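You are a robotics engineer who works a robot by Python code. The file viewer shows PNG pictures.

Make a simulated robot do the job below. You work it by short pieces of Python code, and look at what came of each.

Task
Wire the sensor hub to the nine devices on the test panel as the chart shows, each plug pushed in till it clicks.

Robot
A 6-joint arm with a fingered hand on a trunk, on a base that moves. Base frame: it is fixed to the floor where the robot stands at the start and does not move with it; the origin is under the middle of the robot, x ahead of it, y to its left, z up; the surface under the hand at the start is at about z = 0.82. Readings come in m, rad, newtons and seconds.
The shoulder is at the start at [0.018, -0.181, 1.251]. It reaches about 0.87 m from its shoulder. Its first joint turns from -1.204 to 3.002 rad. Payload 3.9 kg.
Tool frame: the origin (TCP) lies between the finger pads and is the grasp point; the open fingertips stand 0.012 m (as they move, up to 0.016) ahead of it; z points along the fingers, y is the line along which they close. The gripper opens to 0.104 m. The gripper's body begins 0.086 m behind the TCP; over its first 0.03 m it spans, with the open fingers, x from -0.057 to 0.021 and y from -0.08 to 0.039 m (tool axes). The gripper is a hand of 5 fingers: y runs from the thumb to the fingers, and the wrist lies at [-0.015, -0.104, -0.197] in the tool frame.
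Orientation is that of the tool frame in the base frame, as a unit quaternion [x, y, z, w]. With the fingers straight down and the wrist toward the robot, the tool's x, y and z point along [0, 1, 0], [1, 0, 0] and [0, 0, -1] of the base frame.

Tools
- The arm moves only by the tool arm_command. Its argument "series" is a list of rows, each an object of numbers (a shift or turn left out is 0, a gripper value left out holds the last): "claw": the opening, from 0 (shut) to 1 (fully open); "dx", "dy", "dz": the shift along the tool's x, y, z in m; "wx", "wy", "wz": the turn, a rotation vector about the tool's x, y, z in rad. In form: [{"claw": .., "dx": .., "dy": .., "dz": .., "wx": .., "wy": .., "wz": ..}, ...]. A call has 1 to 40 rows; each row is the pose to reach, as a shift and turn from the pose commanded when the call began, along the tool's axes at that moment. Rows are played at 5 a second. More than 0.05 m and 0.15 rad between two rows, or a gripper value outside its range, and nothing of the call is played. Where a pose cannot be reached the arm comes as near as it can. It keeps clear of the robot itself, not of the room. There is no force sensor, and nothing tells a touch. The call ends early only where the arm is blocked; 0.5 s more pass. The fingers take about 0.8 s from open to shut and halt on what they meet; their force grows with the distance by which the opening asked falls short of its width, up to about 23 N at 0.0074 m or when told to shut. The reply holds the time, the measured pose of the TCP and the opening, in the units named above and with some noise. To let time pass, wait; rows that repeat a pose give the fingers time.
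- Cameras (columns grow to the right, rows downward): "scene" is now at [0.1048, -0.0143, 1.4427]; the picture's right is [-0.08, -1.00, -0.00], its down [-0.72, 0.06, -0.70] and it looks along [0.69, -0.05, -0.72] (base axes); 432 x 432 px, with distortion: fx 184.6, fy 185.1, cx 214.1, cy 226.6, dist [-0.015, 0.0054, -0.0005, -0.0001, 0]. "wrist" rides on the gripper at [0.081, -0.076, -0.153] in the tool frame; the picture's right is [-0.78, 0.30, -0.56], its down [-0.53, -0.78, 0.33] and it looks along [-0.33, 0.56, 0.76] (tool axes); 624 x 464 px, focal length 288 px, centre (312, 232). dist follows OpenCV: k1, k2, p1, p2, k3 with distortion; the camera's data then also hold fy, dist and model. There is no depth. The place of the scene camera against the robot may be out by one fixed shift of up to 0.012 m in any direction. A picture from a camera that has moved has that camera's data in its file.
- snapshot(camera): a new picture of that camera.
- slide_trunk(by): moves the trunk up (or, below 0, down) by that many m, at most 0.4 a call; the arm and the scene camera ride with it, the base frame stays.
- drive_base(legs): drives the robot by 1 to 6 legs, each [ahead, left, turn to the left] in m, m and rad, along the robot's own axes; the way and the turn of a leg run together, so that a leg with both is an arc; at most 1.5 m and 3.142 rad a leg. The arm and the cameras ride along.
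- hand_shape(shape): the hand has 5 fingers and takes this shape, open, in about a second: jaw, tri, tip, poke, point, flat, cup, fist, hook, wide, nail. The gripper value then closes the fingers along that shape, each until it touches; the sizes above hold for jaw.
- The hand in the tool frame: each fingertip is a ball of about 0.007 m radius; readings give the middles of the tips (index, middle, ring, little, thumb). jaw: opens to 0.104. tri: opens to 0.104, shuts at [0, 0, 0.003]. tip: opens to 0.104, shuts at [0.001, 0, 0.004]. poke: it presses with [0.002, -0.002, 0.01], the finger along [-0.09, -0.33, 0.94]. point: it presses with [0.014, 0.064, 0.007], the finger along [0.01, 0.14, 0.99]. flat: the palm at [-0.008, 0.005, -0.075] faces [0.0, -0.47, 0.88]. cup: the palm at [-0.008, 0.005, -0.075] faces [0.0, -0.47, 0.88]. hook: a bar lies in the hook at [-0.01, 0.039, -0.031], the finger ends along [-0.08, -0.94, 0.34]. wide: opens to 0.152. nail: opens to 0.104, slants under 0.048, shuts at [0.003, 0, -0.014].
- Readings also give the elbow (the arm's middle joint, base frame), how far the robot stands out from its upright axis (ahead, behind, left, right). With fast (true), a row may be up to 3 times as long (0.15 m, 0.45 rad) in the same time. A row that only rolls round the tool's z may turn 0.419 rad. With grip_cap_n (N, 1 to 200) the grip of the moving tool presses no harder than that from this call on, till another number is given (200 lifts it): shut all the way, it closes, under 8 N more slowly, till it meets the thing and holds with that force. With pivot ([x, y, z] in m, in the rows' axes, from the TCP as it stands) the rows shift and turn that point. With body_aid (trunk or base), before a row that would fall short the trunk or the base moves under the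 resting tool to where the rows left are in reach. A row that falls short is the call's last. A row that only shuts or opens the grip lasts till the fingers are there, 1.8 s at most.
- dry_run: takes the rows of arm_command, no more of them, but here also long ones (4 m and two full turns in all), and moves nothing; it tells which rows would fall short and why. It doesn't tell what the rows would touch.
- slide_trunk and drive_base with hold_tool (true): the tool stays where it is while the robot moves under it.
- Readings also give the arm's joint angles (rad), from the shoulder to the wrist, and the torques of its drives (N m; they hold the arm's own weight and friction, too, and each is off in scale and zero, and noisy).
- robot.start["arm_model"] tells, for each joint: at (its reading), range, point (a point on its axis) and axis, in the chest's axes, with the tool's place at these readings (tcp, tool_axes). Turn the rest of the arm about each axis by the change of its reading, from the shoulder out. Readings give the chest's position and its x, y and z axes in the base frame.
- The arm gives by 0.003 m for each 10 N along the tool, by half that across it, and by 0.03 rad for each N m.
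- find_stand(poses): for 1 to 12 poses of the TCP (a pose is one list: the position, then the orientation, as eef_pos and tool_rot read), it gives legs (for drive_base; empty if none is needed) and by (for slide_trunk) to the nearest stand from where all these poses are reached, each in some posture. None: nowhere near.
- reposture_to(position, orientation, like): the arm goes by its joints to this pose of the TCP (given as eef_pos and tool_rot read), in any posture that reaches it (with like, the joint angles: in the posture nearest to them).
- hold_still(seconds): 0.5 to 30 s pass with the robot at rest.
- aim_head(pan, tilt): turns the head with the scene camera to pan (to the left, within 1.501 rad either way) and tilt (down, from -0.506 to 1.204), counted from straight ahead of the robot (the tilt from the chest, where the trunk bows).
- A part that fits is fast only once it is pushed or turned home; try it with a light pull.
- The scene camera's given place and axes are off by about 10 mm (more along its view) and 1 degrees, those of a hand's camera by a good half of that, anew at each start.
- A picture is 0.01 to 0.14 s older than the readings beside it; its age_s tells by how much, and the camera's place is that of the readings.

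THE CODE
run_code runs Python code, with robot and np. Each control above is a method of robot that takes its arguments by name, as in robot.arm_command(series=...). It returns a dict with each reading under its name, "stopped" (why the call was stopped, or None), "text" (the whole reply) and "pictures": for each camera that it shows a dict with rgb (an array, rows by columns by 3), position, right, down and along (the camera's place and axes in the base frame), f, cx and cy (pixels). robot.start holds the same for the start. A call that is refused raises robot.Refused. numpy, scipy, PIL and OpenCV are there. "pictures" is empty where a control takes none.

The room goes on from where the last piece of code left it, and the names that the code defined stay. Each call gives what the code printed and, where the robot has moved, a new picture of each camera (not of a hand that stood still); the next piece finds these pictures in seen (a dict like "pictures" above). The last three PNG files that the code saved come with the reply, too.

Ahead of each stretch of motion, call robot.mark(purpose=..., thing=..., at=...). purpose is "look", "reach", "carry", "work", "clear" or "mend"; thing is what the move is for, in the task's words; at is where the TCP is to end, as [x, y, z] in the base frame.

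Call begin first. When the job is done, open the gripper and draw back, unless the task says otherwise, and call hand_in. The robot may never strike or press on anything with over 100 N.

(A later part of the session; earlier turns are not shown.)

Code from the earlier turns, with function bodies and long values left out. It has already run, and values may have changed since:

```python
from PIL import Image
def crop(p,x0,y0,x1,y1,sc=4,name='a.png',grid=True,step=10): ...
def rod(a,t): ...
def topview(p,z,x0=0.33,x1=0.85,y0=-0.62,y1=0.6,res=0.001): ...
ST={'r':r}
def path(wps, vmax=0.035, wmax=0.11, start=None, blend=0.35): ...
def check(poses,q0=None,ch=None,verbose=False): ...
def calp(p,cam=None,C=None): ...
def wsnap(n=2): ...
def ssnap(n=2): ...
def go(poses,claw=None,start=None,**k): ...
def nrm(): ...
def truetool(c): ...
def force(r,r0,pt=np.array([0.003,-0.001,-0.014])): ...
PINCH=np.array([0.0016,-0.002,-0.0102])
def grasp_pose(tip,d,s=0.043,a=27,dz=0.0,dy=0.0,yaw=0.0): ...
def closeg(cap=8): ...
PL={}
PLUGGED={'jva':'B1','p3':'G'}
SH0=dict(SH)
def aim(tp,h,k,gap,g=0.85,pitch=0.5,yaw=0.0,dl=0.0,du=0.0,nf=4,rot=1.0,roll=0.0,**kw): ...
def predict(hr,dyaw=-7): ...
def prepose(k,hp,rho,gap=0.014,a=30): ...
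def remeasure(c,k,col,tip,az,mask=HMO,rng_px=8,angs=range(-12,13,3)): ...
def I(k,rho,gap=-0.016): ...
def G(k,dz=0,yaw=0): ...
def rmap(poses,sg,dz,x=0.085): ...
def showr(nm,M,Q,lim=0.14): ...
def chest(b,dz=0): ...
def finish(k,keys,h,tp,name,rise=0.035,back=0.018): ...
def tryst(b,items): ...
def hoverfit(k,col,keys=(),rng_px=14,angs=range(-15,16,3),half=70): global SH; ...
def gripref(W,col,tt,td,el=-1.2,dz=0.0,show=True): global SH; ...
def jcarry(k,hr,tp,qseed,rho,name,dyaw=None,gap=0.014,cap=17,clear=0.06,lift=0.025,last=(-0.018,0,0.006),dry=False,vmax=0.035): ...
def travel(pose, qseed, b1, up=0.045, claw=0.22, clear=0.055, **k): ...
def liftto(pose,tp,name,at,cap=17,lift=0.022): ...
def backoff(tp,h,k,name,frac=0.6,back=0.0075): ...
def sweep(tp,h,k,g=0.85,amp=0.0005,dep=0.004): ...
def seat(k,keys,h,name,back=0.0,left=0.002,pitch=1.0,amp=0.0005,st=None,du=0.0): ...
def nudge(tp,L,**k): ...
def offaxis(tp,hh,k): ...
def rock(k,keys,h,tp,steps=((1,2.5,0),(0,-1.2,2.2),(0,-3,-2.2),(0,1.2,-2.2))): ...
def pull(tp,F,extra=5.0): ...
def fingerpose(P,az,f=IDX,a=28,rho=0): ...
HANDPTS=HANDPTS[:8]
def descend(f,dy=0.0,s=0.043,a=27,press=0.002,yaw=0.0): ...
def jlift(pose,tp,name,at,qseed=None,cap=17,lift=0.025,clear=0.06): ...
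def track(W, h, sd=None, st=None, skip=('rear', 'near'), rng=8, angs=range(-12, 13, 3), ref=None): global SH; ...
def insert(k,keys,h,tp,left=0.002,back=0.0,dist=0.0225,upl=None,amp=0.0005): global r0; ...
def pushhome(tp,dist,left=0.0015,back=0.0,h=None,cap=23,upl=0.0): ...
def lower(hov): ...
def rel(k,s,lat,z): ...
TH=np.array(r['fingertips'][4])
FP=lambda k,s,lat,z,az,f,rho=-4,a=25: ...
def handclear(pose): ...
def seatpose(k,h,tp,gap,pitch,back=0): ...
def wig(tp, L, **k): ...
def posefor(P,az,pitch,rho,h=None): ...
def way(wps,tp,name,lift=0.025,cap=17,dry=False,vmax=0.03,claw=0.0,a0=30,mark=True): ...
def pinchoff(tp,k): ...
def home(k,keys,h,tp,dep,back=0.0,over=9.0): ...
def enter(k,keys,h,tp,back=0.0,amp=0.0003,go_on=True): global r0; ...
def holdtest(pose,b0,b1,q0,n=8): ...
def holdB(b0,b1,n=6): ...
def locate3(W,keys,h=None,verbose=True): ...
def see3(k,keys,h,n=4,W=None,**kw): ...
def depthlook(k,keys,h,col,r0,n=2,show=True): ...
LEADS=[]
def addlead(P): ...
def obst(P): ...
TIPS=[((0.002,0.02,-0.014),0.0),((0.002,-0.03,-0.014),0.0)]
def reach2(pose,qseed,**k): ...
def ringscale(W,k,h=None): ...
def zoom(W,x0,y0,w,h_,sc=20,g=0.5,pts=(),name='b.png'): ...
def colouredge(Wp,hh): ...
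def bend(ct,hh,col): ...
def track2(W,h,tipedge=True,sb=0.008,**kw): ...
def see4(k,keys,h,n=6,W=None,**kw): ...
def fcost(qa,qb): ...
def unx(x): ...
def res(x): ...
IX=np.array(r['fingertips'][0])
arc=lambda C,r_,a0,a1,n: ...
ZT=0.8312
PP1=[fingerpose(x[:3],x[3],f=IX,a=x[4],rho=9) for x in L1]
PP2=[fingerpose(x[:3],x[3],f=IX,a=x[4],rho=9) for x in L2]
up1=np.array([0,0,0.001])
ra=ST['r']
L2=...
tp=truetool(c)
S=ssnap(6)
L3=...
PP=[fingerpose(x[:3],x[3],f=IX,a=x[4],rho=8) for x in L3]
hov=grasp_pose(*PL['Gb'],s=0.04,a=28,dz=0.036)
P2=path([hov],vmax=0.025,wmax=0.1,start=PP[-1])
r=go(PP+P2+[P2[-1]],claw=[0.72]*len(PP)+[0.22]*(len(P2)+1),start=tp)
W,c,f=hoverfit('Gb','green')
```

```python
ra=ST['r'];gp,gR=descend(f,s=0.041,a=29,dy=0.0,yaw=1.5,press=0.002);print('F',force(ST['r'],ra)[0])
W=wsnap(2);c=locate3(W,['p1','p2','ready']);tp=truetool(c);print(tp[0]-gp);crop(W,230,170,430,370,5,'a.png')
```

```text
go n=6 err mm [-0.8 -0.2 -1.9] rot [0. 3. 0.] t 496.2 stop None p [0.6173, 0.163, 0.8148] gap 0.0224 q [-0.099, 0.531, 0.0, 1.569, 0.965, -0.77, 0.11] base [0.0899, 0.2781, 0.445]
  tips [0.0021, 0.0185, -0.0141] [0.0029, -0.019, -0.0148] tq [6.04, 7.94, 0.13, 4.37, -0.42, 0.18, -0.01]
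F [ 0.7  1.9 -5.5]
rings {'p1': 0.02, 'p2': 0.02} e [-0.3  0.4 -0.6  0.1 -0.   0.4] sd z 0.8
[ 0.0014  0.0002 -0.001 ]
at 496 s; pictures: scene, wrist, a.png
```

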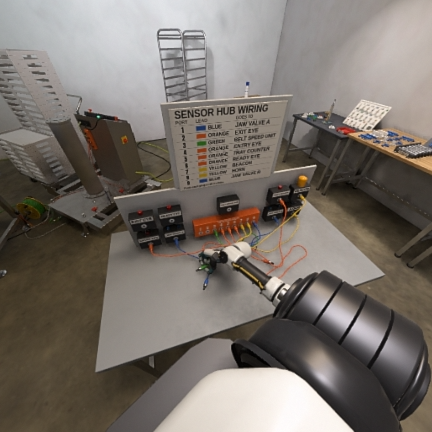

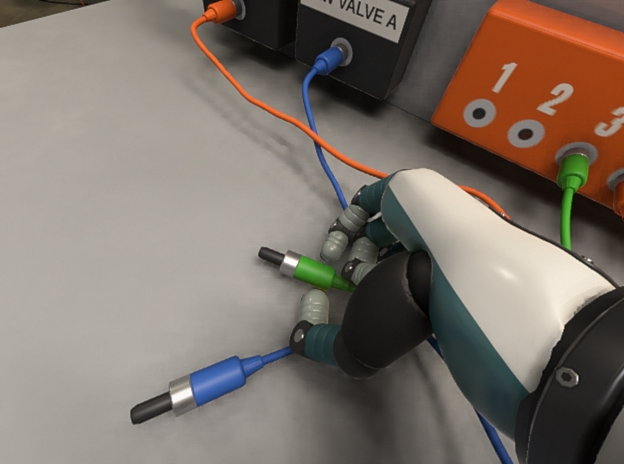

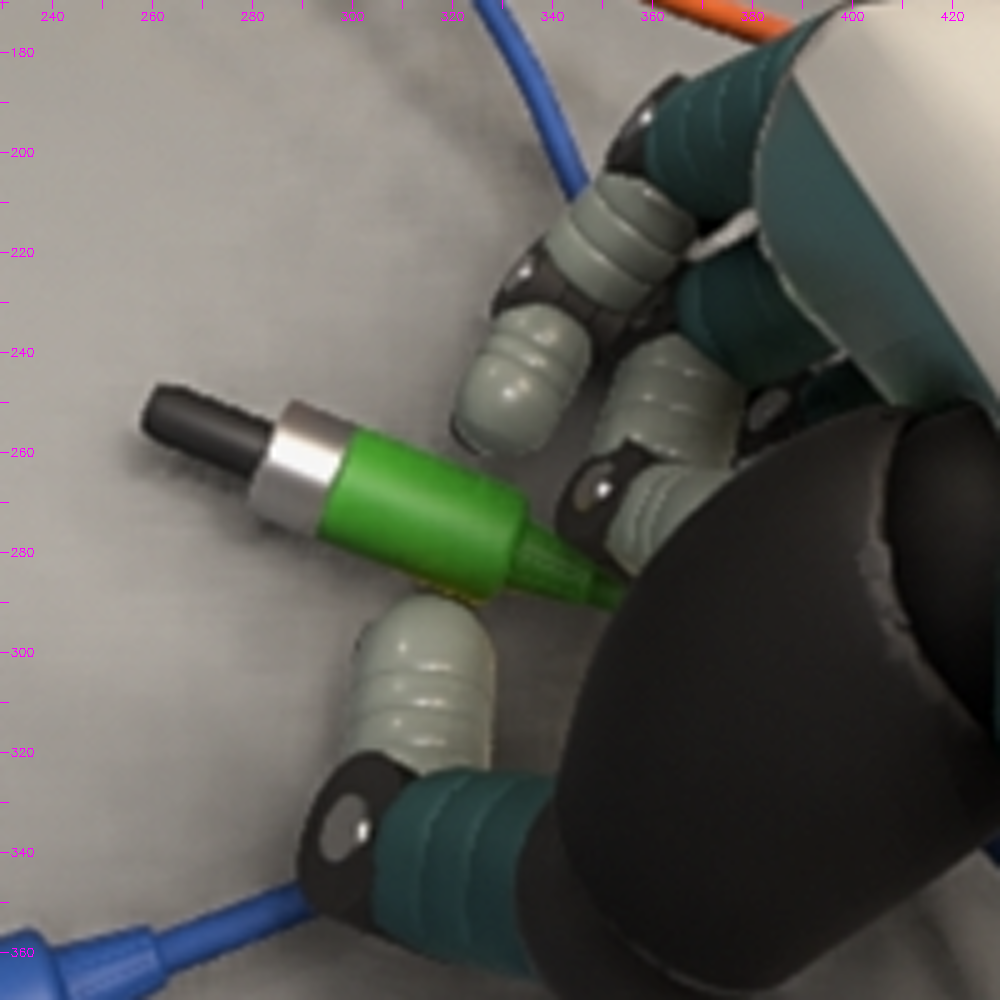

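```python
closeg()
W=wsnap(6);tp=truetool(locate3(W,['p1','p2','ready']));tt=gR.T@(f['tip']-gp)
hr=gripref(W,'green',tt,gR.T@f['d'],el=np.degrees(f['d'][2]));hr['sh']={k:0.3*hr['sh'][k]+0.7*SH0[k] for k in SH0};print(np.degrees(bend(hr['cW'],hr,'green')[:2]))
assert abs(hr['tip'][0]-0.038)<0.004
WP=[([0.607,0.188,0.862],106,8,0),([0.603,0.215,0.905],103,17,0)]
r=way(WP,tp,'green lead from port 3 to the belt speed unit',lift=0.016,vmax=0.022);rb=r
W=wsnap(4);h=track2(W,predict(hr,0));c=locate3(W,['p1','p2','ready','exit']);tp=truetool(c)
S=ssnap(6);Image.fromarray(topview(calp(S),0.826,0.3,0.85,-0.55,0.55,0.001)).save('b.png')
```

```text
closed gap 0.0089 [0.0029, 0.0102, -0.0145] [0.0035, -0.014, -0.0163]
rings {'p1': 0.01, 'p2': 0.01} e [-0.2  0.6 -0.3 -0.1 -0.1  0.3] sd z 0.8
in hand tip [38.5 -2.5  5.8] mid [  4.6  -2.8 -11.4] yaw 0.5 tilt 27.0 n 52 rms 0.21 sd 0.7
ref tip [37.6 -1.   8.5] s 41.8 axis-tips [-1.8 -0.6  3.3] yaw 2.0 tilt 29.7 n 52 rms 0.20 sd [0.12 0.19 0.34]
  shape {'s1': 17.28, 's2': 25.8, 'rb': 7.56, 'rp': 3.97}
[4.7054 6.483 ]
7 {'ok': True, 'marg': np.float64(0.41), 'step': np.float64(0.08), 'arm': np.float64(0.129), 'hand': np.float64(0.026), 'q': array([-0.17,  0.6 ,  0.  ,  1.78,  1.15, -0.71,  0.37])} q2max 0.60
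go n=7 err mm [ 1.7  0.6 -0.9] rot [ 1. -1.  1.] t 499.9 stop None p [0.6018, 0.2211, 0.8978] gap 0.0072 q [-0.176, 0.592, 0.0, 1.799, 1.126, -0.709, 0.387] base [0.0899, 0.2781, 0.445]
track tip [37.2 -3.7  8.1] s 41.4 axis-tips [-1.  -0.7  1.7] yaw -1.3 tilt 29.4 n 52 rms 0.22 sd [0.13 0.17 0.31]
   tip off ref plane: free -0.2 used -0.2 (tip edges 5)
  with bend 5.2 (sd 0.05, bias -0.9) tip [37.2 -3.6  8.3] s 41.4 axis-tips [-0.9 -0.8  1.6] yaw -1.0 tilt 29.8 n 52 rms 0.22 sd [0.11 0.16 0.31]
rings {'p1': 0.03, 'p2': 0.03, 'ready': 0.02, 'exit': 0.02} e [-0.3 -0.3  0.5 -0.3 -0.5  0.1] sd z 0.4
at 500 s; pictures: scene, wrist, a.png, b.png
```

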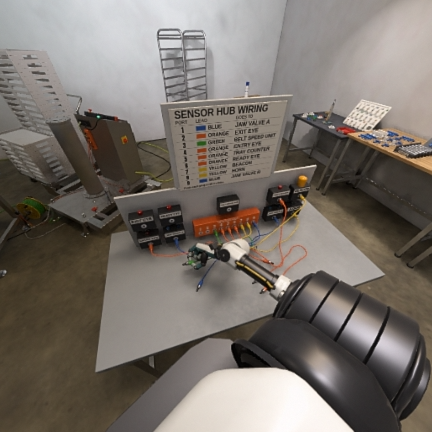

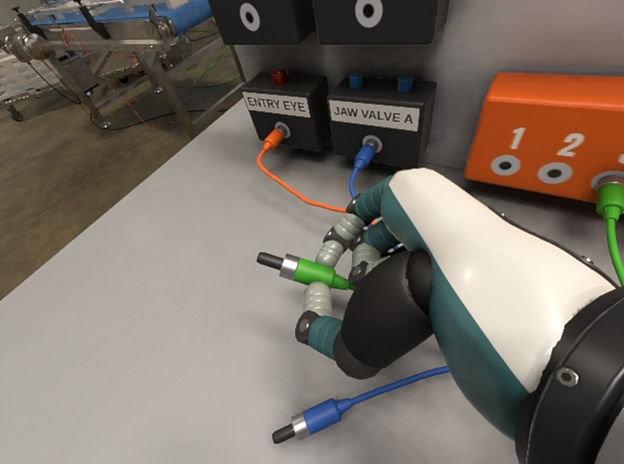

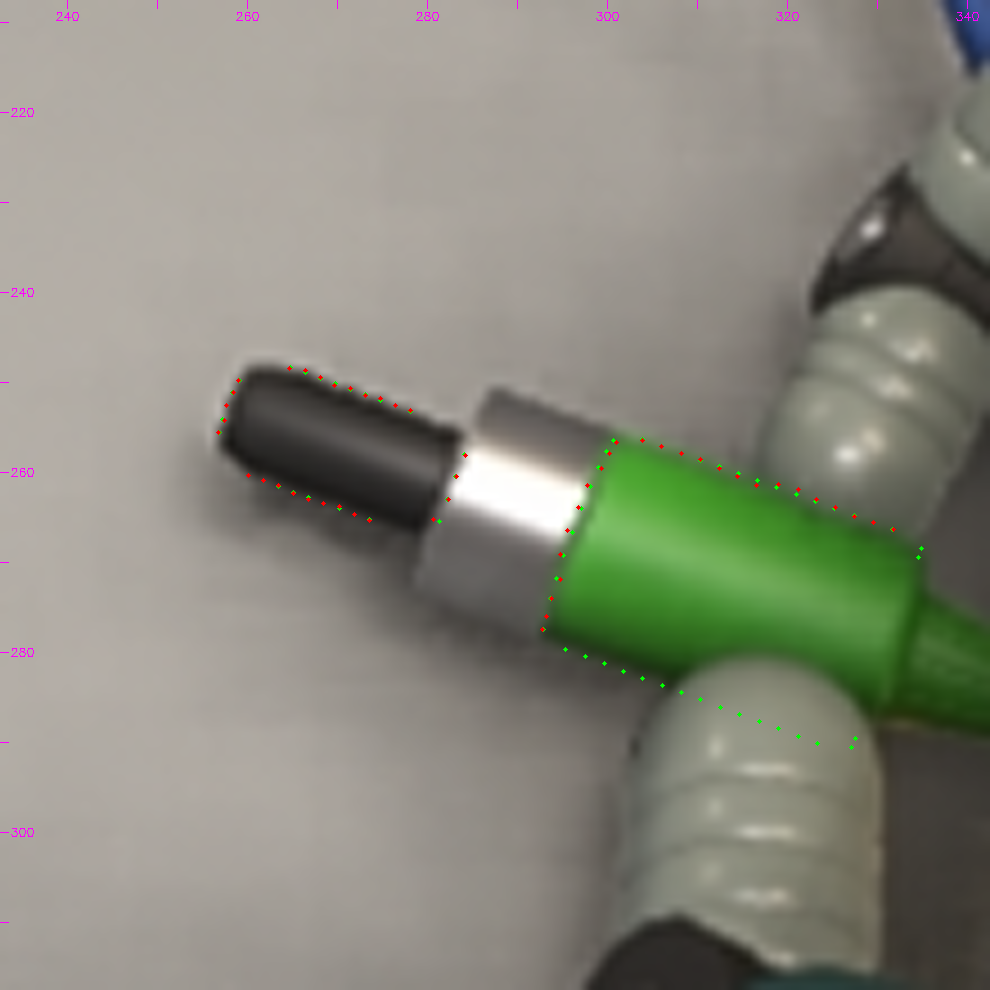

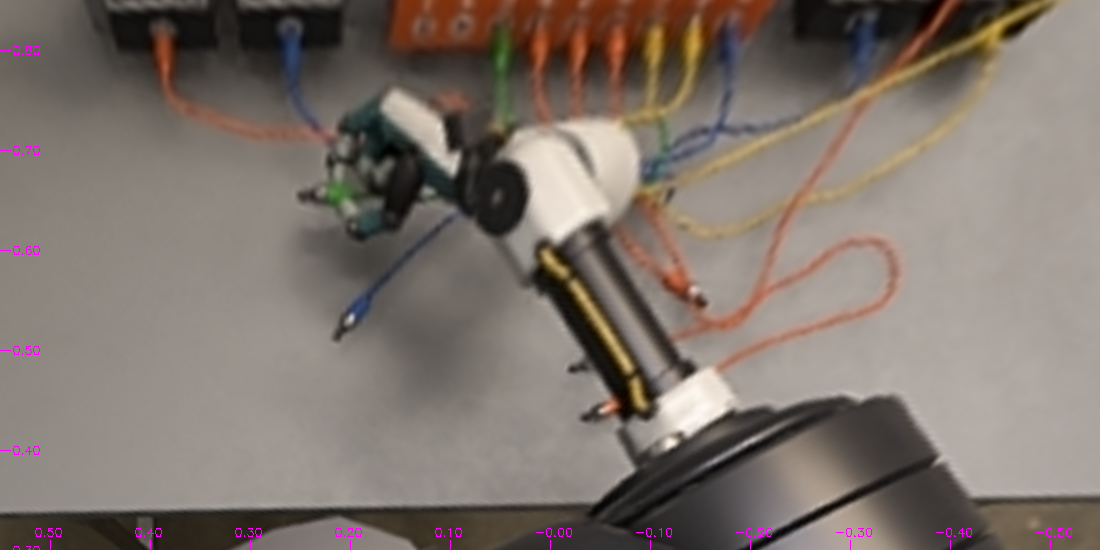

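```python
KEYS=['belt','p1','p2']
hp=predict(h,-2);pre=prepose('belt',hp,10,0.02)
r=way([([0.625,0.14,0.95],76,14,3),([0.67,0.05,0.978],40,8,7),(pre[0]+[-0.018,0.008,-0.002],rod(np.array([0,0,1.]),0.14)@pre[1]),pre],tp,'green lead from port 3 to the belt speed unit',lift=0)
W,c,h,tp=see4('belt',KEYS,hp)
S=ssnap(6);Image.fromarray(topview(calp(S),0.826,0.3,0.85,-0.55,0.55,0.001)).save('b.png')
```

```text
19 {'ok': True, 'marg': np.float64(0.25), 'step': np.float64(0.22), 'arm': np.float64(0.145), 'hand': np.float64(0.062), 'q': array([ 0.19,  0.57,  0.  ,  1.57, -0.08, -1.59,  2.19])} q2max 0.81
go n=19 err mm [-1.2  1.1  0.9] rot [-3. -8. -5.] t 504.4 stop None p [0.7345, -0.0149, 0.9743] gap 0.007 q [0.19, 0.564, 0.0, 1.588, -0.084, -1.593, 2.199] base [0.0899, 0.2781, 0.445]
track tip [39.9 -4.9  4.4] s 41.1 axis-tips [-1.2 -0.8  2.6] yaw -2.9 tilt 22.8 n 51 rms 0.28 sd [0.16 0.19 0.35]
   tip off ref plane: free -4.7 used -4.7 (tip edges 5)
  with bend -2.5 (sd 0.04, bias -0.9) tip [40.  -5.   4.1] s 41.2 axis-tips [-1.2 -0.7  2.8] yaw -3.3 tilt 22.1 n 51 rms 0.30 sd [0.11 0.16 0.31]
rings {'belt': 0.01, 'p2': 0.01} e [ 0.7  0.3  0.2  0.2  1.  -1.5] sd z 0.8
tip vs belt: gap 18.0 left -2.5 up 3.3 | axis yaw -0.1 pitch 8.7
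at 508 s; pictures: scene, wrist, a.png, b.png
```

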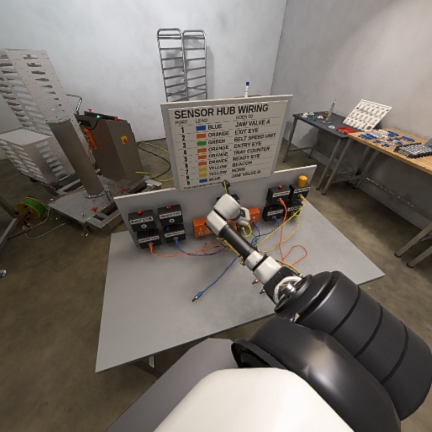

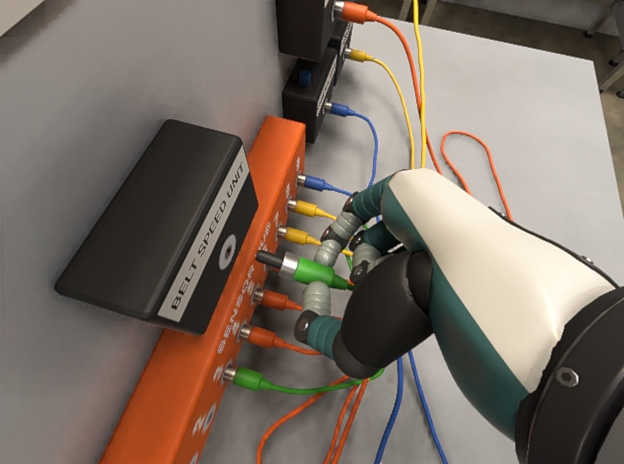

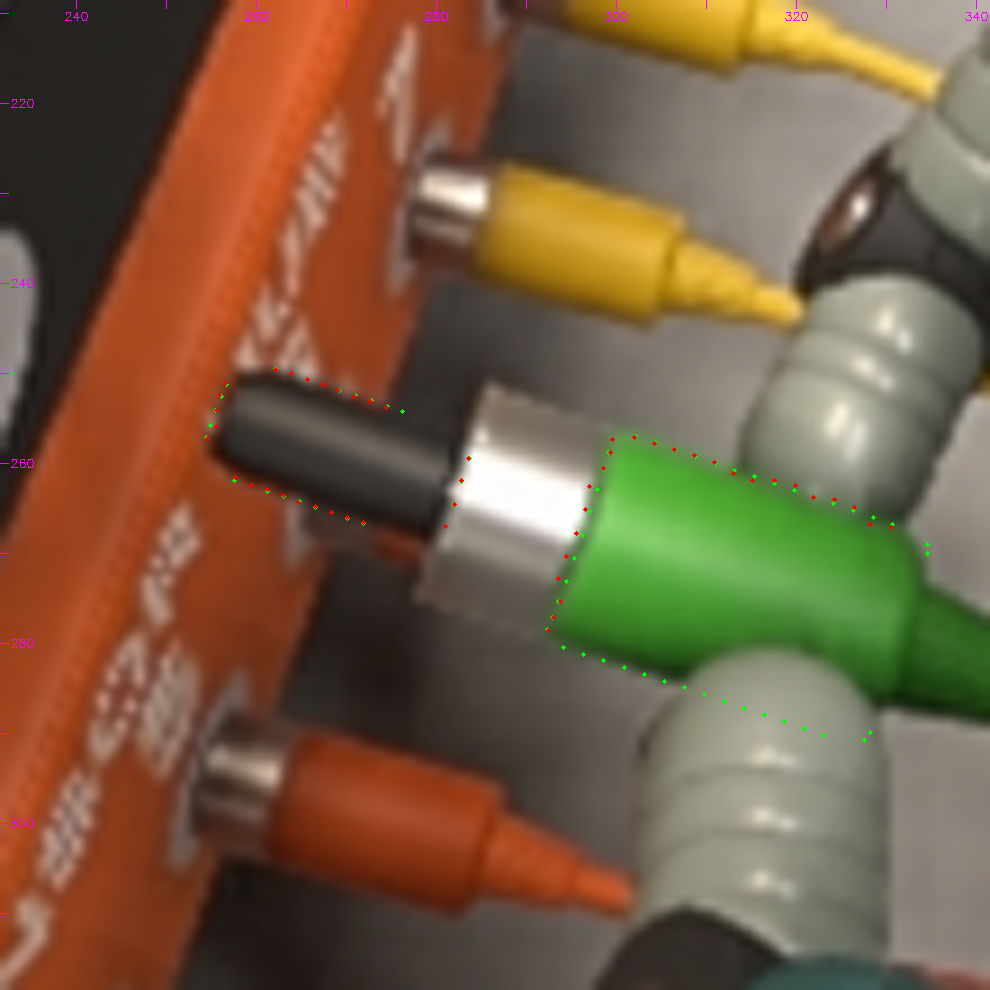

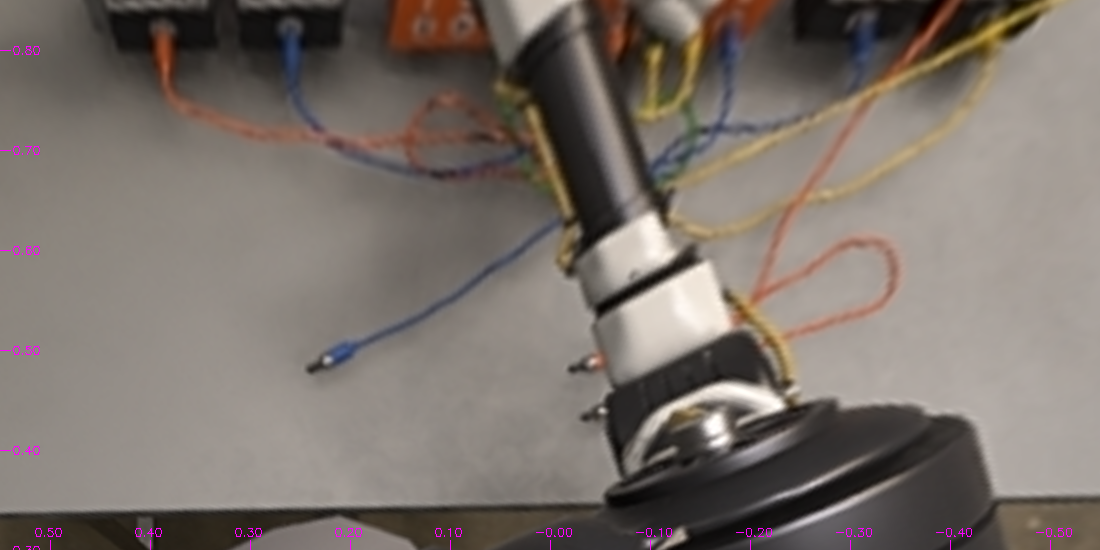

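```python
import inspect
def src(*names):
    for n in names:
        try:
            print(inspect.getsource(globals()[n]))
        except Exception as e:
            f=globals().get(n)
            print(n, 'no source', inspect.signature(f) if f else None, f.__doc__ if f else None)
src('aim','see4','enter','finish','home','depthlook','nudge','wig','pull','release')
print(PLUGGED); print(PL)
```

```text
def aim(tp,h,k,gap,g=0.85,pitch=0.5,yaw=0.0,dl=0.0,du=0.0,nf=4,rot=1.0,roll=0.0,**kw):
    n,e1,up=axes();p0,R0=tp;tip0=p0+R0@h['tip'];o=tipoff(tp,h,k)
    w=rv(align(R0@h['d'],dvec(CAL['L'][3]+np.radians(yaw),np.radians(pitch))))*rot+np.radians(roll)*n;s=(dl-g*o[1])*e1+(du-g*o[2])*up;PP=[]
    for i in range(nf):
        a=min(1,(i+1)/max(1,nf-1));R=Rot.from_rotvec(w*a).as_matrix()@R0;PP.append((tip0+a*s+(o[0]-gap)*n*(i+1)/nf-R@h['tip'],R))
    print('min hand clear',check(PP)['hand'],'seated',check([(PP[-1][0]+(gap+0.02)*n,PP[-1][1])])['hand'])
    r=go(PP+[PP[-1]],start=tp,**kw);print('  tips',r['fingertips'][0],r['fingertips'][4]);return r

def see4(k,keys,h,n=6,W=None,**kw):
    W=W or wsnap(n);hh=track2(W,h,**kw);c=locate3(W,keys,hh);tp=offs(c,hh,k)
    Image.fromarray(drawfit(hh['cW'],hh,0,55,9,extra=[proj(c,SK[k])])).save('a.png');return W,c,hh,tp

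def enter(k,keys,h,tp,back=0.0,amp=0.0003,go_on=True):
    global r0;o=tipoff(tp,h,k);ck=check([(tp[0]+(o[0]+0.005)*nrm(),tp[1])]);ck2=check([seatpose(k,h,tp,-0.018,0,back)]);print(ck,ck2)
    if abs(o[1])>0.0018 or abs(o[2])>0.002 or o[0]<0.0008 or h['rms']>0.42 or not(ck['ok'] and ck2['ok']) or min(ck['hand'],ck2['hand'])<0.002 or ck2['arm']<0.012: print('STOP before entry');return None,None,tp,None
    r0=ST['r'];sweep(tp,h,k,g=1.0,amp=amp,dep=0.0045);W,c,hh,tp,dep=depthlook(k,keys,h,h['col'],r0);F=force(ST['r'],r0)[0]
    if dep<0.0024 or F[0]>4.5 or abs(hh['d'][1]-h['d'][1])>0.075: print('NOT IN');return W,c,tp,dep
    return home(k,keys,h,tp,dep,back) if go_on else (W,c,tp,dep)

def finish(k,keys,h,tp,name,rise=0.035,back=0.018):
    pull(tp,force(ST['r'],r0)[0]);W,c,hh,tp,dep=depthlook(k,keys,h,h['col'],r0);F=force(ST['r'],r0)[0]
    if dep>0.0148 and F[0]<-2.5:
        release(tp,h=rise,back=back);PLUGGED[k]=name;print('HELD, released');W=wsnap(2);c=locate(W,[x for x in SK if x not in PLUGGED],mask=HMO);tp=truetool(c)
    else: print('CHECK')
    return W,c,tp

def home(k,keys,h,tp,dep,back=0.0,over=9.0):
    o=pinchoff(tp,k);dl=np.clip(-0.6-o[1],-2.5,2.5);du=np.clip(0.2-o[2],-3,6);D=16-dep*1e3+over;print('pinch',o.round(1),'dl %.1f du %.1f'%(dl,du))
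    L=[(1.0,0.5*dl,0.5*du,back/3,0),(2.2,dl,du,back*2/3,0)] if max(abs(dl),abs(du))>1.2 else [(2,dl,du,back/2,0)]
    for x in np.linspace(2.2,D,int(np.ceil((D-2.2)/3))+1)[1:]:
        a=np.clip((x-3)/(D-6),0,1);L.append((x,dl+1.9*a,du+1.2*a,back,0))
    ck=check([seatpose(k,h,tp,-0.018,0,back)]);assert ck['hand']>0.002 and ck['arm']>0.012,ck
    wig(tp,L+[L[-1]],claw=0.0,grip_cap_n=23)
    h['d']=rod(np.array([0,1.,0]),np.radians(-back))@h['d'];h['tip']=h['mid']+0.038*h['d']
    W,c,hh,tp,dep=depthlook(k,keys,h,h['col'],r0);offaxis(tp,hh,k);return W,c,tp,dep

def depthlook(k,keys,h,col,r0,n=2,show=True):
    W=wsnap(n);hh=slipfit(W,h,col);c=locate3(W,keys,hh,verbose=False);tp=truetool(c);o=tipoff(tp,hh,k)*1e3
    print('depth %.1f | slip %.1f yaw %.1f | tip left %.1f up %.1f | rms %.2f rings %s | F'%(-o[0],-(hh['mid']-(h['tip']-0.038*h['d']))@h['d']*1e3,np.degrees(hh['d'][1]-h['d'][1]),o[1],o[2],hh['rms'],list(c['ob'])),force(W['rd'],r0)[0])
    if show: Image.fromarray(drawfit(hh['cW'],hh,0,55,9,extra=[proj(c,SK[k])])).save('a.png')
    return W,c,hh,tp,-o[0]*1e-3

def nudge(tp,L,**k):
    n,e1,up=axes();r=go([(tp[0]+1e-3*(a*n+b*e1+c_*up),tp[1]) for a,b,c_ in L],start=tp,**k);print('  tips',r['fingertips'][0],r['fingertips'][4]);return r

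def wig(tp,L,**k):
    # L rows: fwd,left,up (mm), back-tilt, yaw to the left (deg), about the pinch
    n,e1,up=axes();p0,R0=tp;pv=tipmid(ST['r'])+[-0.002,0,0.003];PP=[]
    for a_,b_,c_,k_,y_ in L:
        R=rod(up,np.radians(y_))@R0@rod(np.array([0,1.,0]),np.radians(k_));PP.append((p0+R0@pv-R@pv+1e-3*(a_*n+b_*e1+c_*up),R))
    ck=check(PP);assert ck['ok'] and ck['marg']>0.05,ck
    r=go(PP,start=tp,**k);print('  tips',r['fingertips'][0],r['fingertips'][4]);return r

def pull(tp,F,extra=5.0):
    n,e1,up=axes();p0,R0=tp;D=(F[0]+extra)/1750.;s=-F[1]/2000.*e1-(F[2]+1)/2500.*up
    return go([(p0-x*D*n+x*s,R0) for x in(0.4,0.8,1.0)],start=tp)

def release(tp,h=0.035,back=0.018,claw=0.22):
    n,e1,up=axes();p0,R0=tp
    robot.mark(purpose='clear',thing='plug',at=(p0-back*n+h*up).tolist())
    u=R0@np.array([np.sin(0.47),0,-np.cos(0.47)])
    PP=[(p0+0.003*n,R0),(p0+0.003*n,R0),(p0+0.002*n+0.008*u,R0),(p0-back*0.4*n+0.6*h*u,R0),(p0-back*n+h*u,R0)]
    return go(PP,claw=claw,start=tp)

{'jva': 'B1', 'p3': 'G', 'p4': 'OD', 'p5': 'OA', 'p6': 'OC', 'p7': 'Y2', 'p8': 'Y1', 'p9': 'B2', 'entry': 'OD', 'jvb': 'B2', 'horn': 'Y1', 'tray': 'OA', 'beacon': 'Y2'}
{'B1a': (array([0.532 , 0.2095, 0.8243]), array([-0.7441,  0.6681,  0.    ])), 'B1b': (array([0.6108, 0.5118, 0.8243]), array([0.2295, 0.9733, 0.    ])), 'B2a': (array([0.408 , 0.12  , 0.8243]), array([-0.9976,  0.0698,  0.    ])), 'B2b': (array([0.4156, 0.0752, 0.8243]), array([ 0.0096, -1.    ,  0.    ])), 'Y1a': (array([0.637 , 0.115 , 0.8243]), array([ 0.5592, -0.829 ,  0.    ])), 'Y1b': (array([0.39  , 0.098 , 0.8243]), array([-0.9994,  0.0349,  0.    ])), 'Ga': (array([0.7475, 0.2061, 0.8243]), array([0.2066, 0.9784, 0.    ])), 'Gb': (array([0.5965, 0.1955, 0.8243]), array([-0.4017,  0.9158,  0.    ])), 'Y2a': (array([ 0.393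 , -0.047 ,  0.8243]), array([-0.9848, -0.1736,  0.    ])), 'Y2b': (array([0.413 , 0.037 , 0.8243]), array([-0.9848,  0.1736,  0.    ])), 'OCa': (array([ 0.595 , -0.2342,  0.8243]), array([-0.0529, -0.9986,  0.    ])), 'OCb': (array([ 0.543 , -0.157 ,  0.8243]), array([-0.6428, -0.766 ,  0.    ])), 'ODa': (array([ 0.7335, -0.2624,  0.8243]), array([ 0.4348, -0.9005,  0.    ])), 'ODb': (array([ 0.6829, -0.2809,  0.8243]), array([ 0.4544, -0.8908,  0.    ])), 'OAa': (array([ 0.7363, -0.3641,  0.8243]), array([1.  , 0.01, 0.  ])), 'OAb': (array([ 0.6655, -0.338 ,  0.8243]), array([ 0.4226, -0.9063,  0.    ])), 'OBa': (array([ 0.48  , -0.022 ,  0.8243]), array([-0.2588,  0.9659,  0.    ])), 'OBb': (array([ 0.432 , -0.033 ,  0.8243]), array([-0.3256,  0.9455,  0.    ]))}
at 508 s; pictures: none, as the robot has not moved
```

```python
robot.mark(purpose='work',thing='green plug into belt socket',at=(tp[0]+0.034*nrm()).tolist())
r=aim(tp,h,'belt',0.004,g=0.95,pitch=2.5)
W,c,h,tp=see4('belt',KEYS,h)
```

```text
min hand clear 0.044 seated 0.02
go n=5 err mm [ 2.4 -4.1 -3. ] rot [ 3.  2. -5.] t 510.3 stop None p [0.7441, -0.0094, 0.9766] gap 0.007 q [0.318, 0.534, 0.0, 1.473, -0.08, -1.669, 2.082] base [0.0899, 0.2781, 0.445]
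  tips [0.0038, 0.0103, -0.0129] [0.0025, -0.0142, -0.0154]
track tip [39.6 -4.1  4.5] s 40.9 axis-tips [-1.1 -0.8  2.6] yaw -1.9 tilt 23.1 n 51 rms 0.25 sd [0.14 0.18 0.33]
   tip off ref plane: free -4.5 used -4.5 (tip edges 5)
  with bend -2.6 (sd 0.06, bias -0.9) tip [39.9 -4.4  4. ] s 40.9 axis-tips [-1.2 -0.6  3. ] yaw -2.6 tilt 21.7 n 51 rms 0.29 sd [0.11 0.16 0.31]
rings {'belt': 0.0, 'p2': 0.01} e [-0.1  0.1  1.   0.6  0.4 -0.4] sd z 0.9
tip vs belt: gap 5.6 left 0.4 up 1.0 | axis yaw -0.9 pitch 2.5
at 510 s; pictures: scene, wrist, a.png
```

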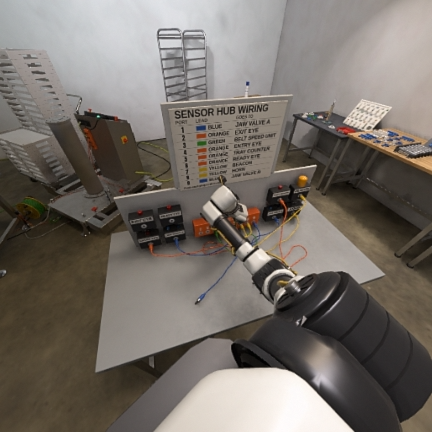

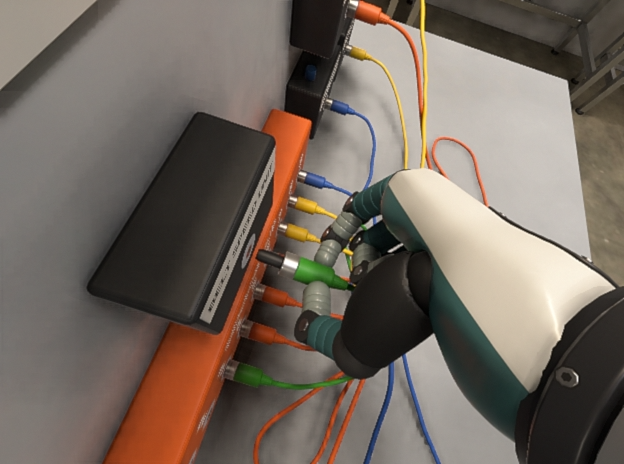

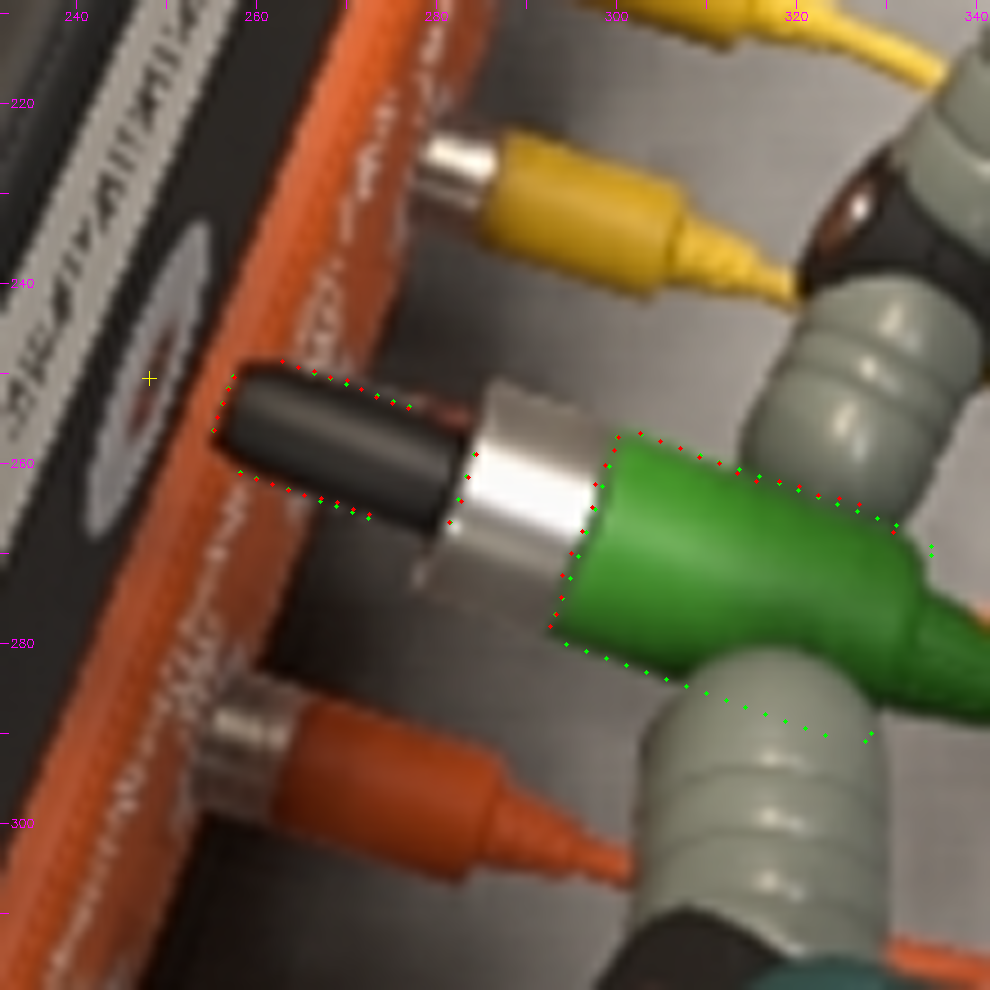

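```python
W,c,tp,dep=enter('belt',KEYS,h,tp,back=2.0)
```

```text
{'ok': True, 'marg': np.float64(0.38), 'step': np.float64(0.08), 'arm': np.float64(0.103), 'hand': np.float64(0.033), 'q': array([ 0.36,  0.53,  0.  ,  1.4 , -0.09, -1.63,  2.07])} {'ok': True, 'marg': np.float64(0.41), 'step': np.float64(0.15), 'arm': np.float64(0.089), 'hand': np.float64(0.019), 'q': array([ 0.41,  0.52,  0.  ,  1.32, -0.1 , -1.6 ,  2.03])}
go n=6 err mm [ 1.5 -3.4 -2.3] rot [-2.  1. -1.] t 512.0 stop None p [0.7537, -0.0093, 0.976] gap 0.007 q [0.354, 0.524, 0.0, 1.419, -0.094, -1.646, 2.066] base [0.0898, 0.2781, 0.445]
  tips [0.0038, 0.0103, -0.0129] [0.0042, -0.0143, -0.015]
NO RINGS
depth 2.6 | slip -0.7 yaw 1.2 | tip left 0.2 up 0.7 | rms 0.25 rings [] | F [ 2.  -0.1  0.7]
pinch [-38.5   0.8  -1.1] dl -1.4 du 1.3
go n=10 err mm [ 5.7 -1.1  0.4] rot [3. 3. 1.] t 514.2 stop None p [0.7696, -0.0099, 0.9766] gap 0.0069 q [0.407, 0.506, 0.0, 1.333, -0.129, -1.585, 2.066] base [0.0897, 0.2781, 0.445]
  tips [0.0031, 0.0101, -0.0121] [0.0011, -0.0131, -0.0152]
NO RINGS
depth 15.7 | slip 1.9 yaw -1.9 | tip left 1.5 up 2.6 | rms 0.31 rings [] | F [17.5  0.7  1.2]
pinch fwd,left,up [-24.3  -0.   -0.5] yaw 1.1
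at 514 s; pictures: scene, wrist, a.png
```

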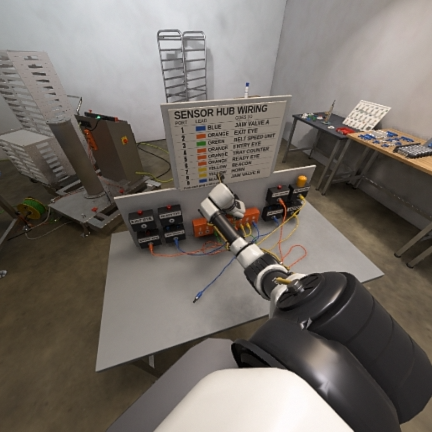

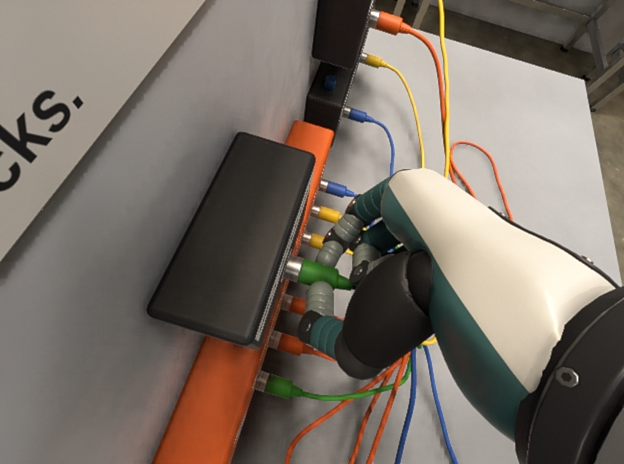

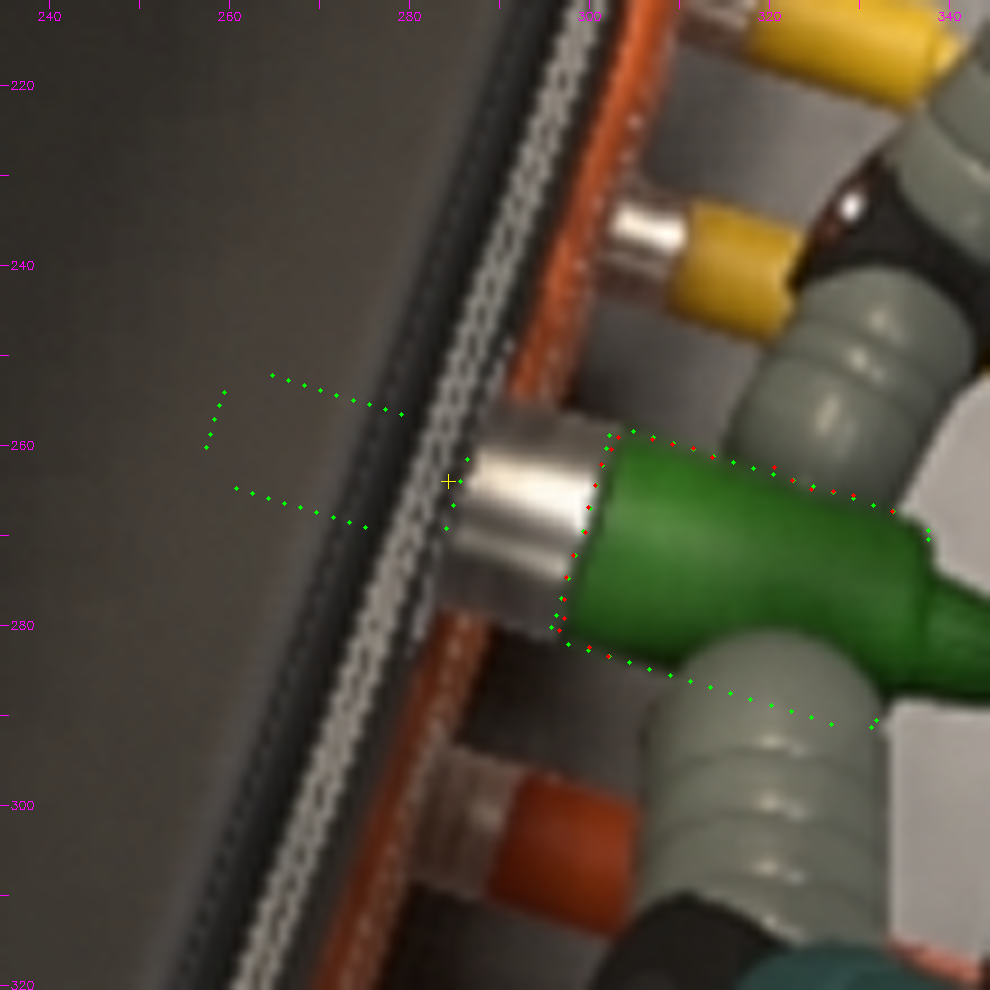

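```python
W,c,tp=finish('belt',KEYS,h,tp,'G',0.033,0.015)
print(PLUGGED)
```

```text
go n=3 err mm [-12.6  -3.7  -2. ] rot [-2. -4.  1.] t 518.2 stop None p [0.7684, -0.0091, 0.9774] gap 0.0063 q [0.374, 0.517, 0.0, 1.389, -0.117, -1.604, 2.079] base [0.0902, 0.278, 0.446]
depth 16.9 | slip -0.1 yaw -0.9 | tip left 0.9 up 1.1 | rms 0.34 rings ['belt', 'p2'] | F [-6.1  3.5  1. ]
go n=5 err mm [ 4.5 -3.  -1.4] rot [-0.  1. -2.] t 519.8 stop None p [0.7488, -0.0153, 1.0085] gap 0.0241 q [0.333, 0.572, 0.0, 1.529, -0.058, -1.712, 2.08] base [0.0899, 0.2781, 0.445]
HELD, released
NO RINGS
{'jva': 'B1', 'p3': 'G', 'p4': 'OD', 'p5': 'OA', 'p6': 'OC', 'p7': 'Y2', 'p8': 'Y1', 'p9': 'B2', 'entry': 'OD', 'jvb': 'B2', 'horn': 'Y1', 'tray': 'OA', 'beacon': 'Y2', 'belt': 'G'}
at 520 s; pictures: scene, wrist, a.png
```

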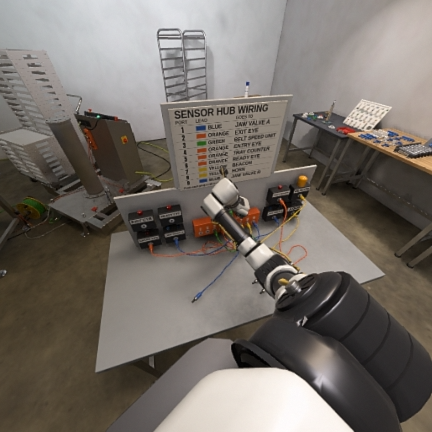

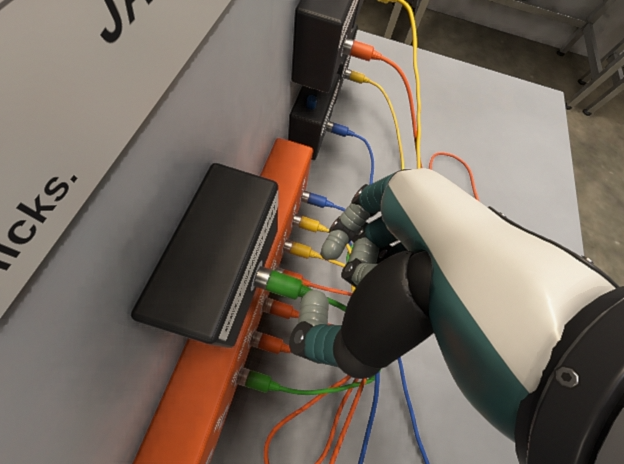

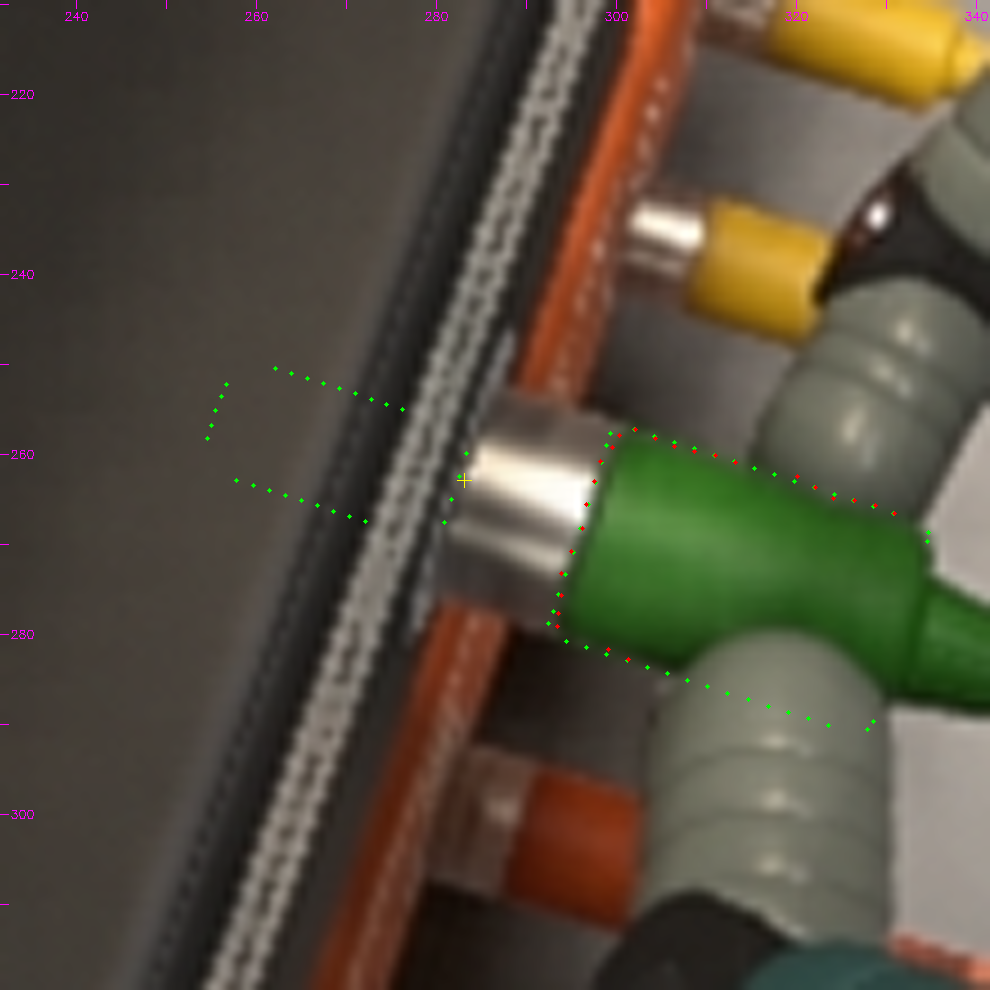

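```python
S=ssnap(8)
im=topview(calp(S),0.826,0.33,0.82,-0.45,0.5,0.0008)
(im if isinstance(im,Image.Image) else Image.fromarray(im)).save('a.png')
```

```text
at 520 s; pictures: a.png
```

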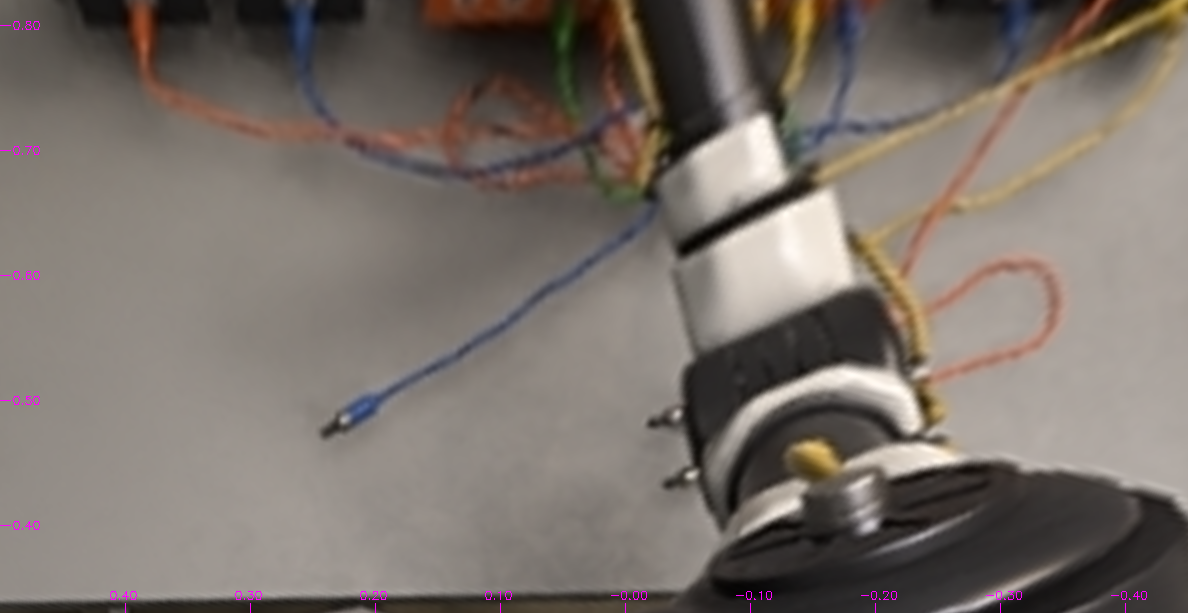

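```python
print(HANDPTS,TIPS,PINCH,TH,IX);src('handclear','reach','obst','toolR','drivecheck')
print(ST['r']['fingertips'])
hp_=dict(hp)
for nm,ps in [('OBa',[G('OBa'),G('OBa',0.03)]),('OBb',[G('OBb'),G('OBb',0.03)]),('p2',[I('p2',-22),I('p2',-22,0.02)]),('p1',[I('p1',-22),I('p1',-22,0.02)])]:
    showr(nm,*rmap(ps,-1,0.1))
print(np.array(LEADS).round(2)[::4])
```

```text
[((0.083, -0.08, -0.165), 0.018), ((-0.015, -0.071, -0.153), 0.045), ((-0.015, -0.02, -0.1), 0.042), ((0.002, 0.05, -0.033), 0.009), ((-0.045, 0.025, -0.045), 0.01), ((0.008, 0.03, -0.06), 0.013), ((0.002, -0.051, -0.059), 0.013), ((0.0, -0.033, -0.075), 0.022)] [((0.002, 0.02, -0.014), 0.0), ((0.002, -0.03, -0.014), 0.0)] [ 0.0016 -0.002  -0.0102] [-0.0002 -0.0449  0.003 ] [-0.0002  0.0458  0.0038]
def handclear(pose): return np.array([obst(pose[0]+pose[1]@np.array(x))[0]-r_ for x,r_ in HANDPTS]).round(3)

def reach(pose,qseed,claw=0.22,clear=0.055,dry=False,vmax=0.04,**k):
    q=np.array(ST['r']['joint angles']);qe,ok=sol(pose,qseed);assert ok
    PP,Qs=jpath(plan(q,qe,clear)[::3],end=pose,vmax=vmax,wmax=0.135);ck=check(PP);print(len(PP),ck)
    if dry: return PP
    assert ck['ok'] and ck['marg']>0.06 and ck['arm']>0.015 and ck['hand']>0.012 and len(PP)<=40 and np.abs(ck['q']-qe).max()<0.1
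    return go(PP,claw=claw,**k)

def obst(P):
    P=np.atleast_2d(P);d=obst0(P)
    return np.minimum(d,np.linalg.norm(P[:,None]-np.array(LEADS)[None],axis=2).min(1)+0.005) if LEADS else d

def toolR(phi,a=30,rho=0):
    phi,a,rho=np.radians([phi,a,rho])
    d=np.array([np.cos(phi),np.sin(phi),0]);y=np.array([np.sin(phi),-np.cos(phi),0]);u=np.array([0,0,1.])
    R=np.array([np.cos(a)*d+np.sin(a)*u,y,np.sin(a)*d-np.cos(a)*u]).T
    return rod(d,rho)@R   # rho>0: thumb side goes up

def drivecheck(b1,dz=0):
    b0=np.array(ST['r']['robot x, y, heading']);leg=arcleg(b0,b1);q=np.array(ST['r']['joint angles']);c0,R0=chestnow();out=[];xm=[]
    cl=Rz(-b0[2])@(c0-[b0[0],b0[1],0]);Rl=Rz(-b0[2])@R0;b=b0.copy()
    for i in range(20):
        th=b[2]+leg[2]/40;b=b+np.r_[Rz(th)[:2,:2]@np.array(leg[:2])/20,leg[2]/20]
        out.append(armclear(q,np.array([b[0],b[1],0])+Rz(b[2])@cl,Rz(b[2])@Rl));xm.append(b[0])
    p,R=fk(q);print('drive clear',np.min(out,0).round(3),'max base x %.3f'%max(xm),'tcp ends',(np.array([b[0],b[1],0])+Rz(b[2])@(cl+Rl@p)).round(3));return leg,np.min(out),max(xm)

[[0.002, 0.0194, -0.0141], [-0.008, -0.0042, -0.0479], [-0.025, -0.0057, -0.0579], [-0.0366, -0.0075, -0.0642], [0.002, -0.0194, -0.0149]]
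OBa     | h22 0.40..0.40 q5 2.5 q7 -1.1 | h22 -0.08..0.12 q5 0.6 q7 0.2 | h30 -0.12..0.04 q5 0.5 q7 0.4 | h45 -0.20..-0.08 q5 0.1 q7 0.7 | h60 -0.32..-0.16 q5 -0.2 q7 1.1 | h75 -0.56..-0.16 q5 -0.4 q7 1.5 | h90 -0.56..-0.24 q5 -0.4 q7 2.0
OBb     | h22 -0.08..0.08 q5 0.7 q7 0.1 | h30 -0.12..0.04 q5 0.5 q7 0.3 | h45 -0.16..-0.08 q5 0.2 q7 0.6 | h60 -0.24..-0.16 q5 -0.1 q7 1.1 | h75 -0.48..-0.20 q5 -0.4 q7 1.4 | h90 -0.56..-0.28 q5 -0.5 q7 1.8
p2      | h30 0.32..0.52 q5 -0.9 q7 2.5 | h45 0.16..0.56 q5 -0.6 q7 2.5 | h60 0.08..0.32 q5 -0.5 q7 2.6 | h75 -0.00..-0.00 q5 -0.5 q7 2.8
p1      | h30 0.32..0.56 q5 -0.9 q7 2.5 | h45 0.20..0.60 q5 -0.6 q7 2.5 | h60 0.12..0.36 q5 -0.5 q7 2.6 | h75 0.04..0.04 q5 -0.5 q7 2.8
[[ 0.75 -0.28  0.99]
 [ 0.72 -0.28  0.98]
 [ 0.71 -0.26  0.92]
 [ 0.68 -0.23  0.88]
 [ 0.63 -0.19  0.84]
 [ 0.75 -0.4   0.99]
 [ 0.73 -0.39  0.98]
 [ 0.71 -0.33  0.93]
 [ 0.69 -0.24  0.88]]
at 520 s; pictures: none, as the robot has not moved
```

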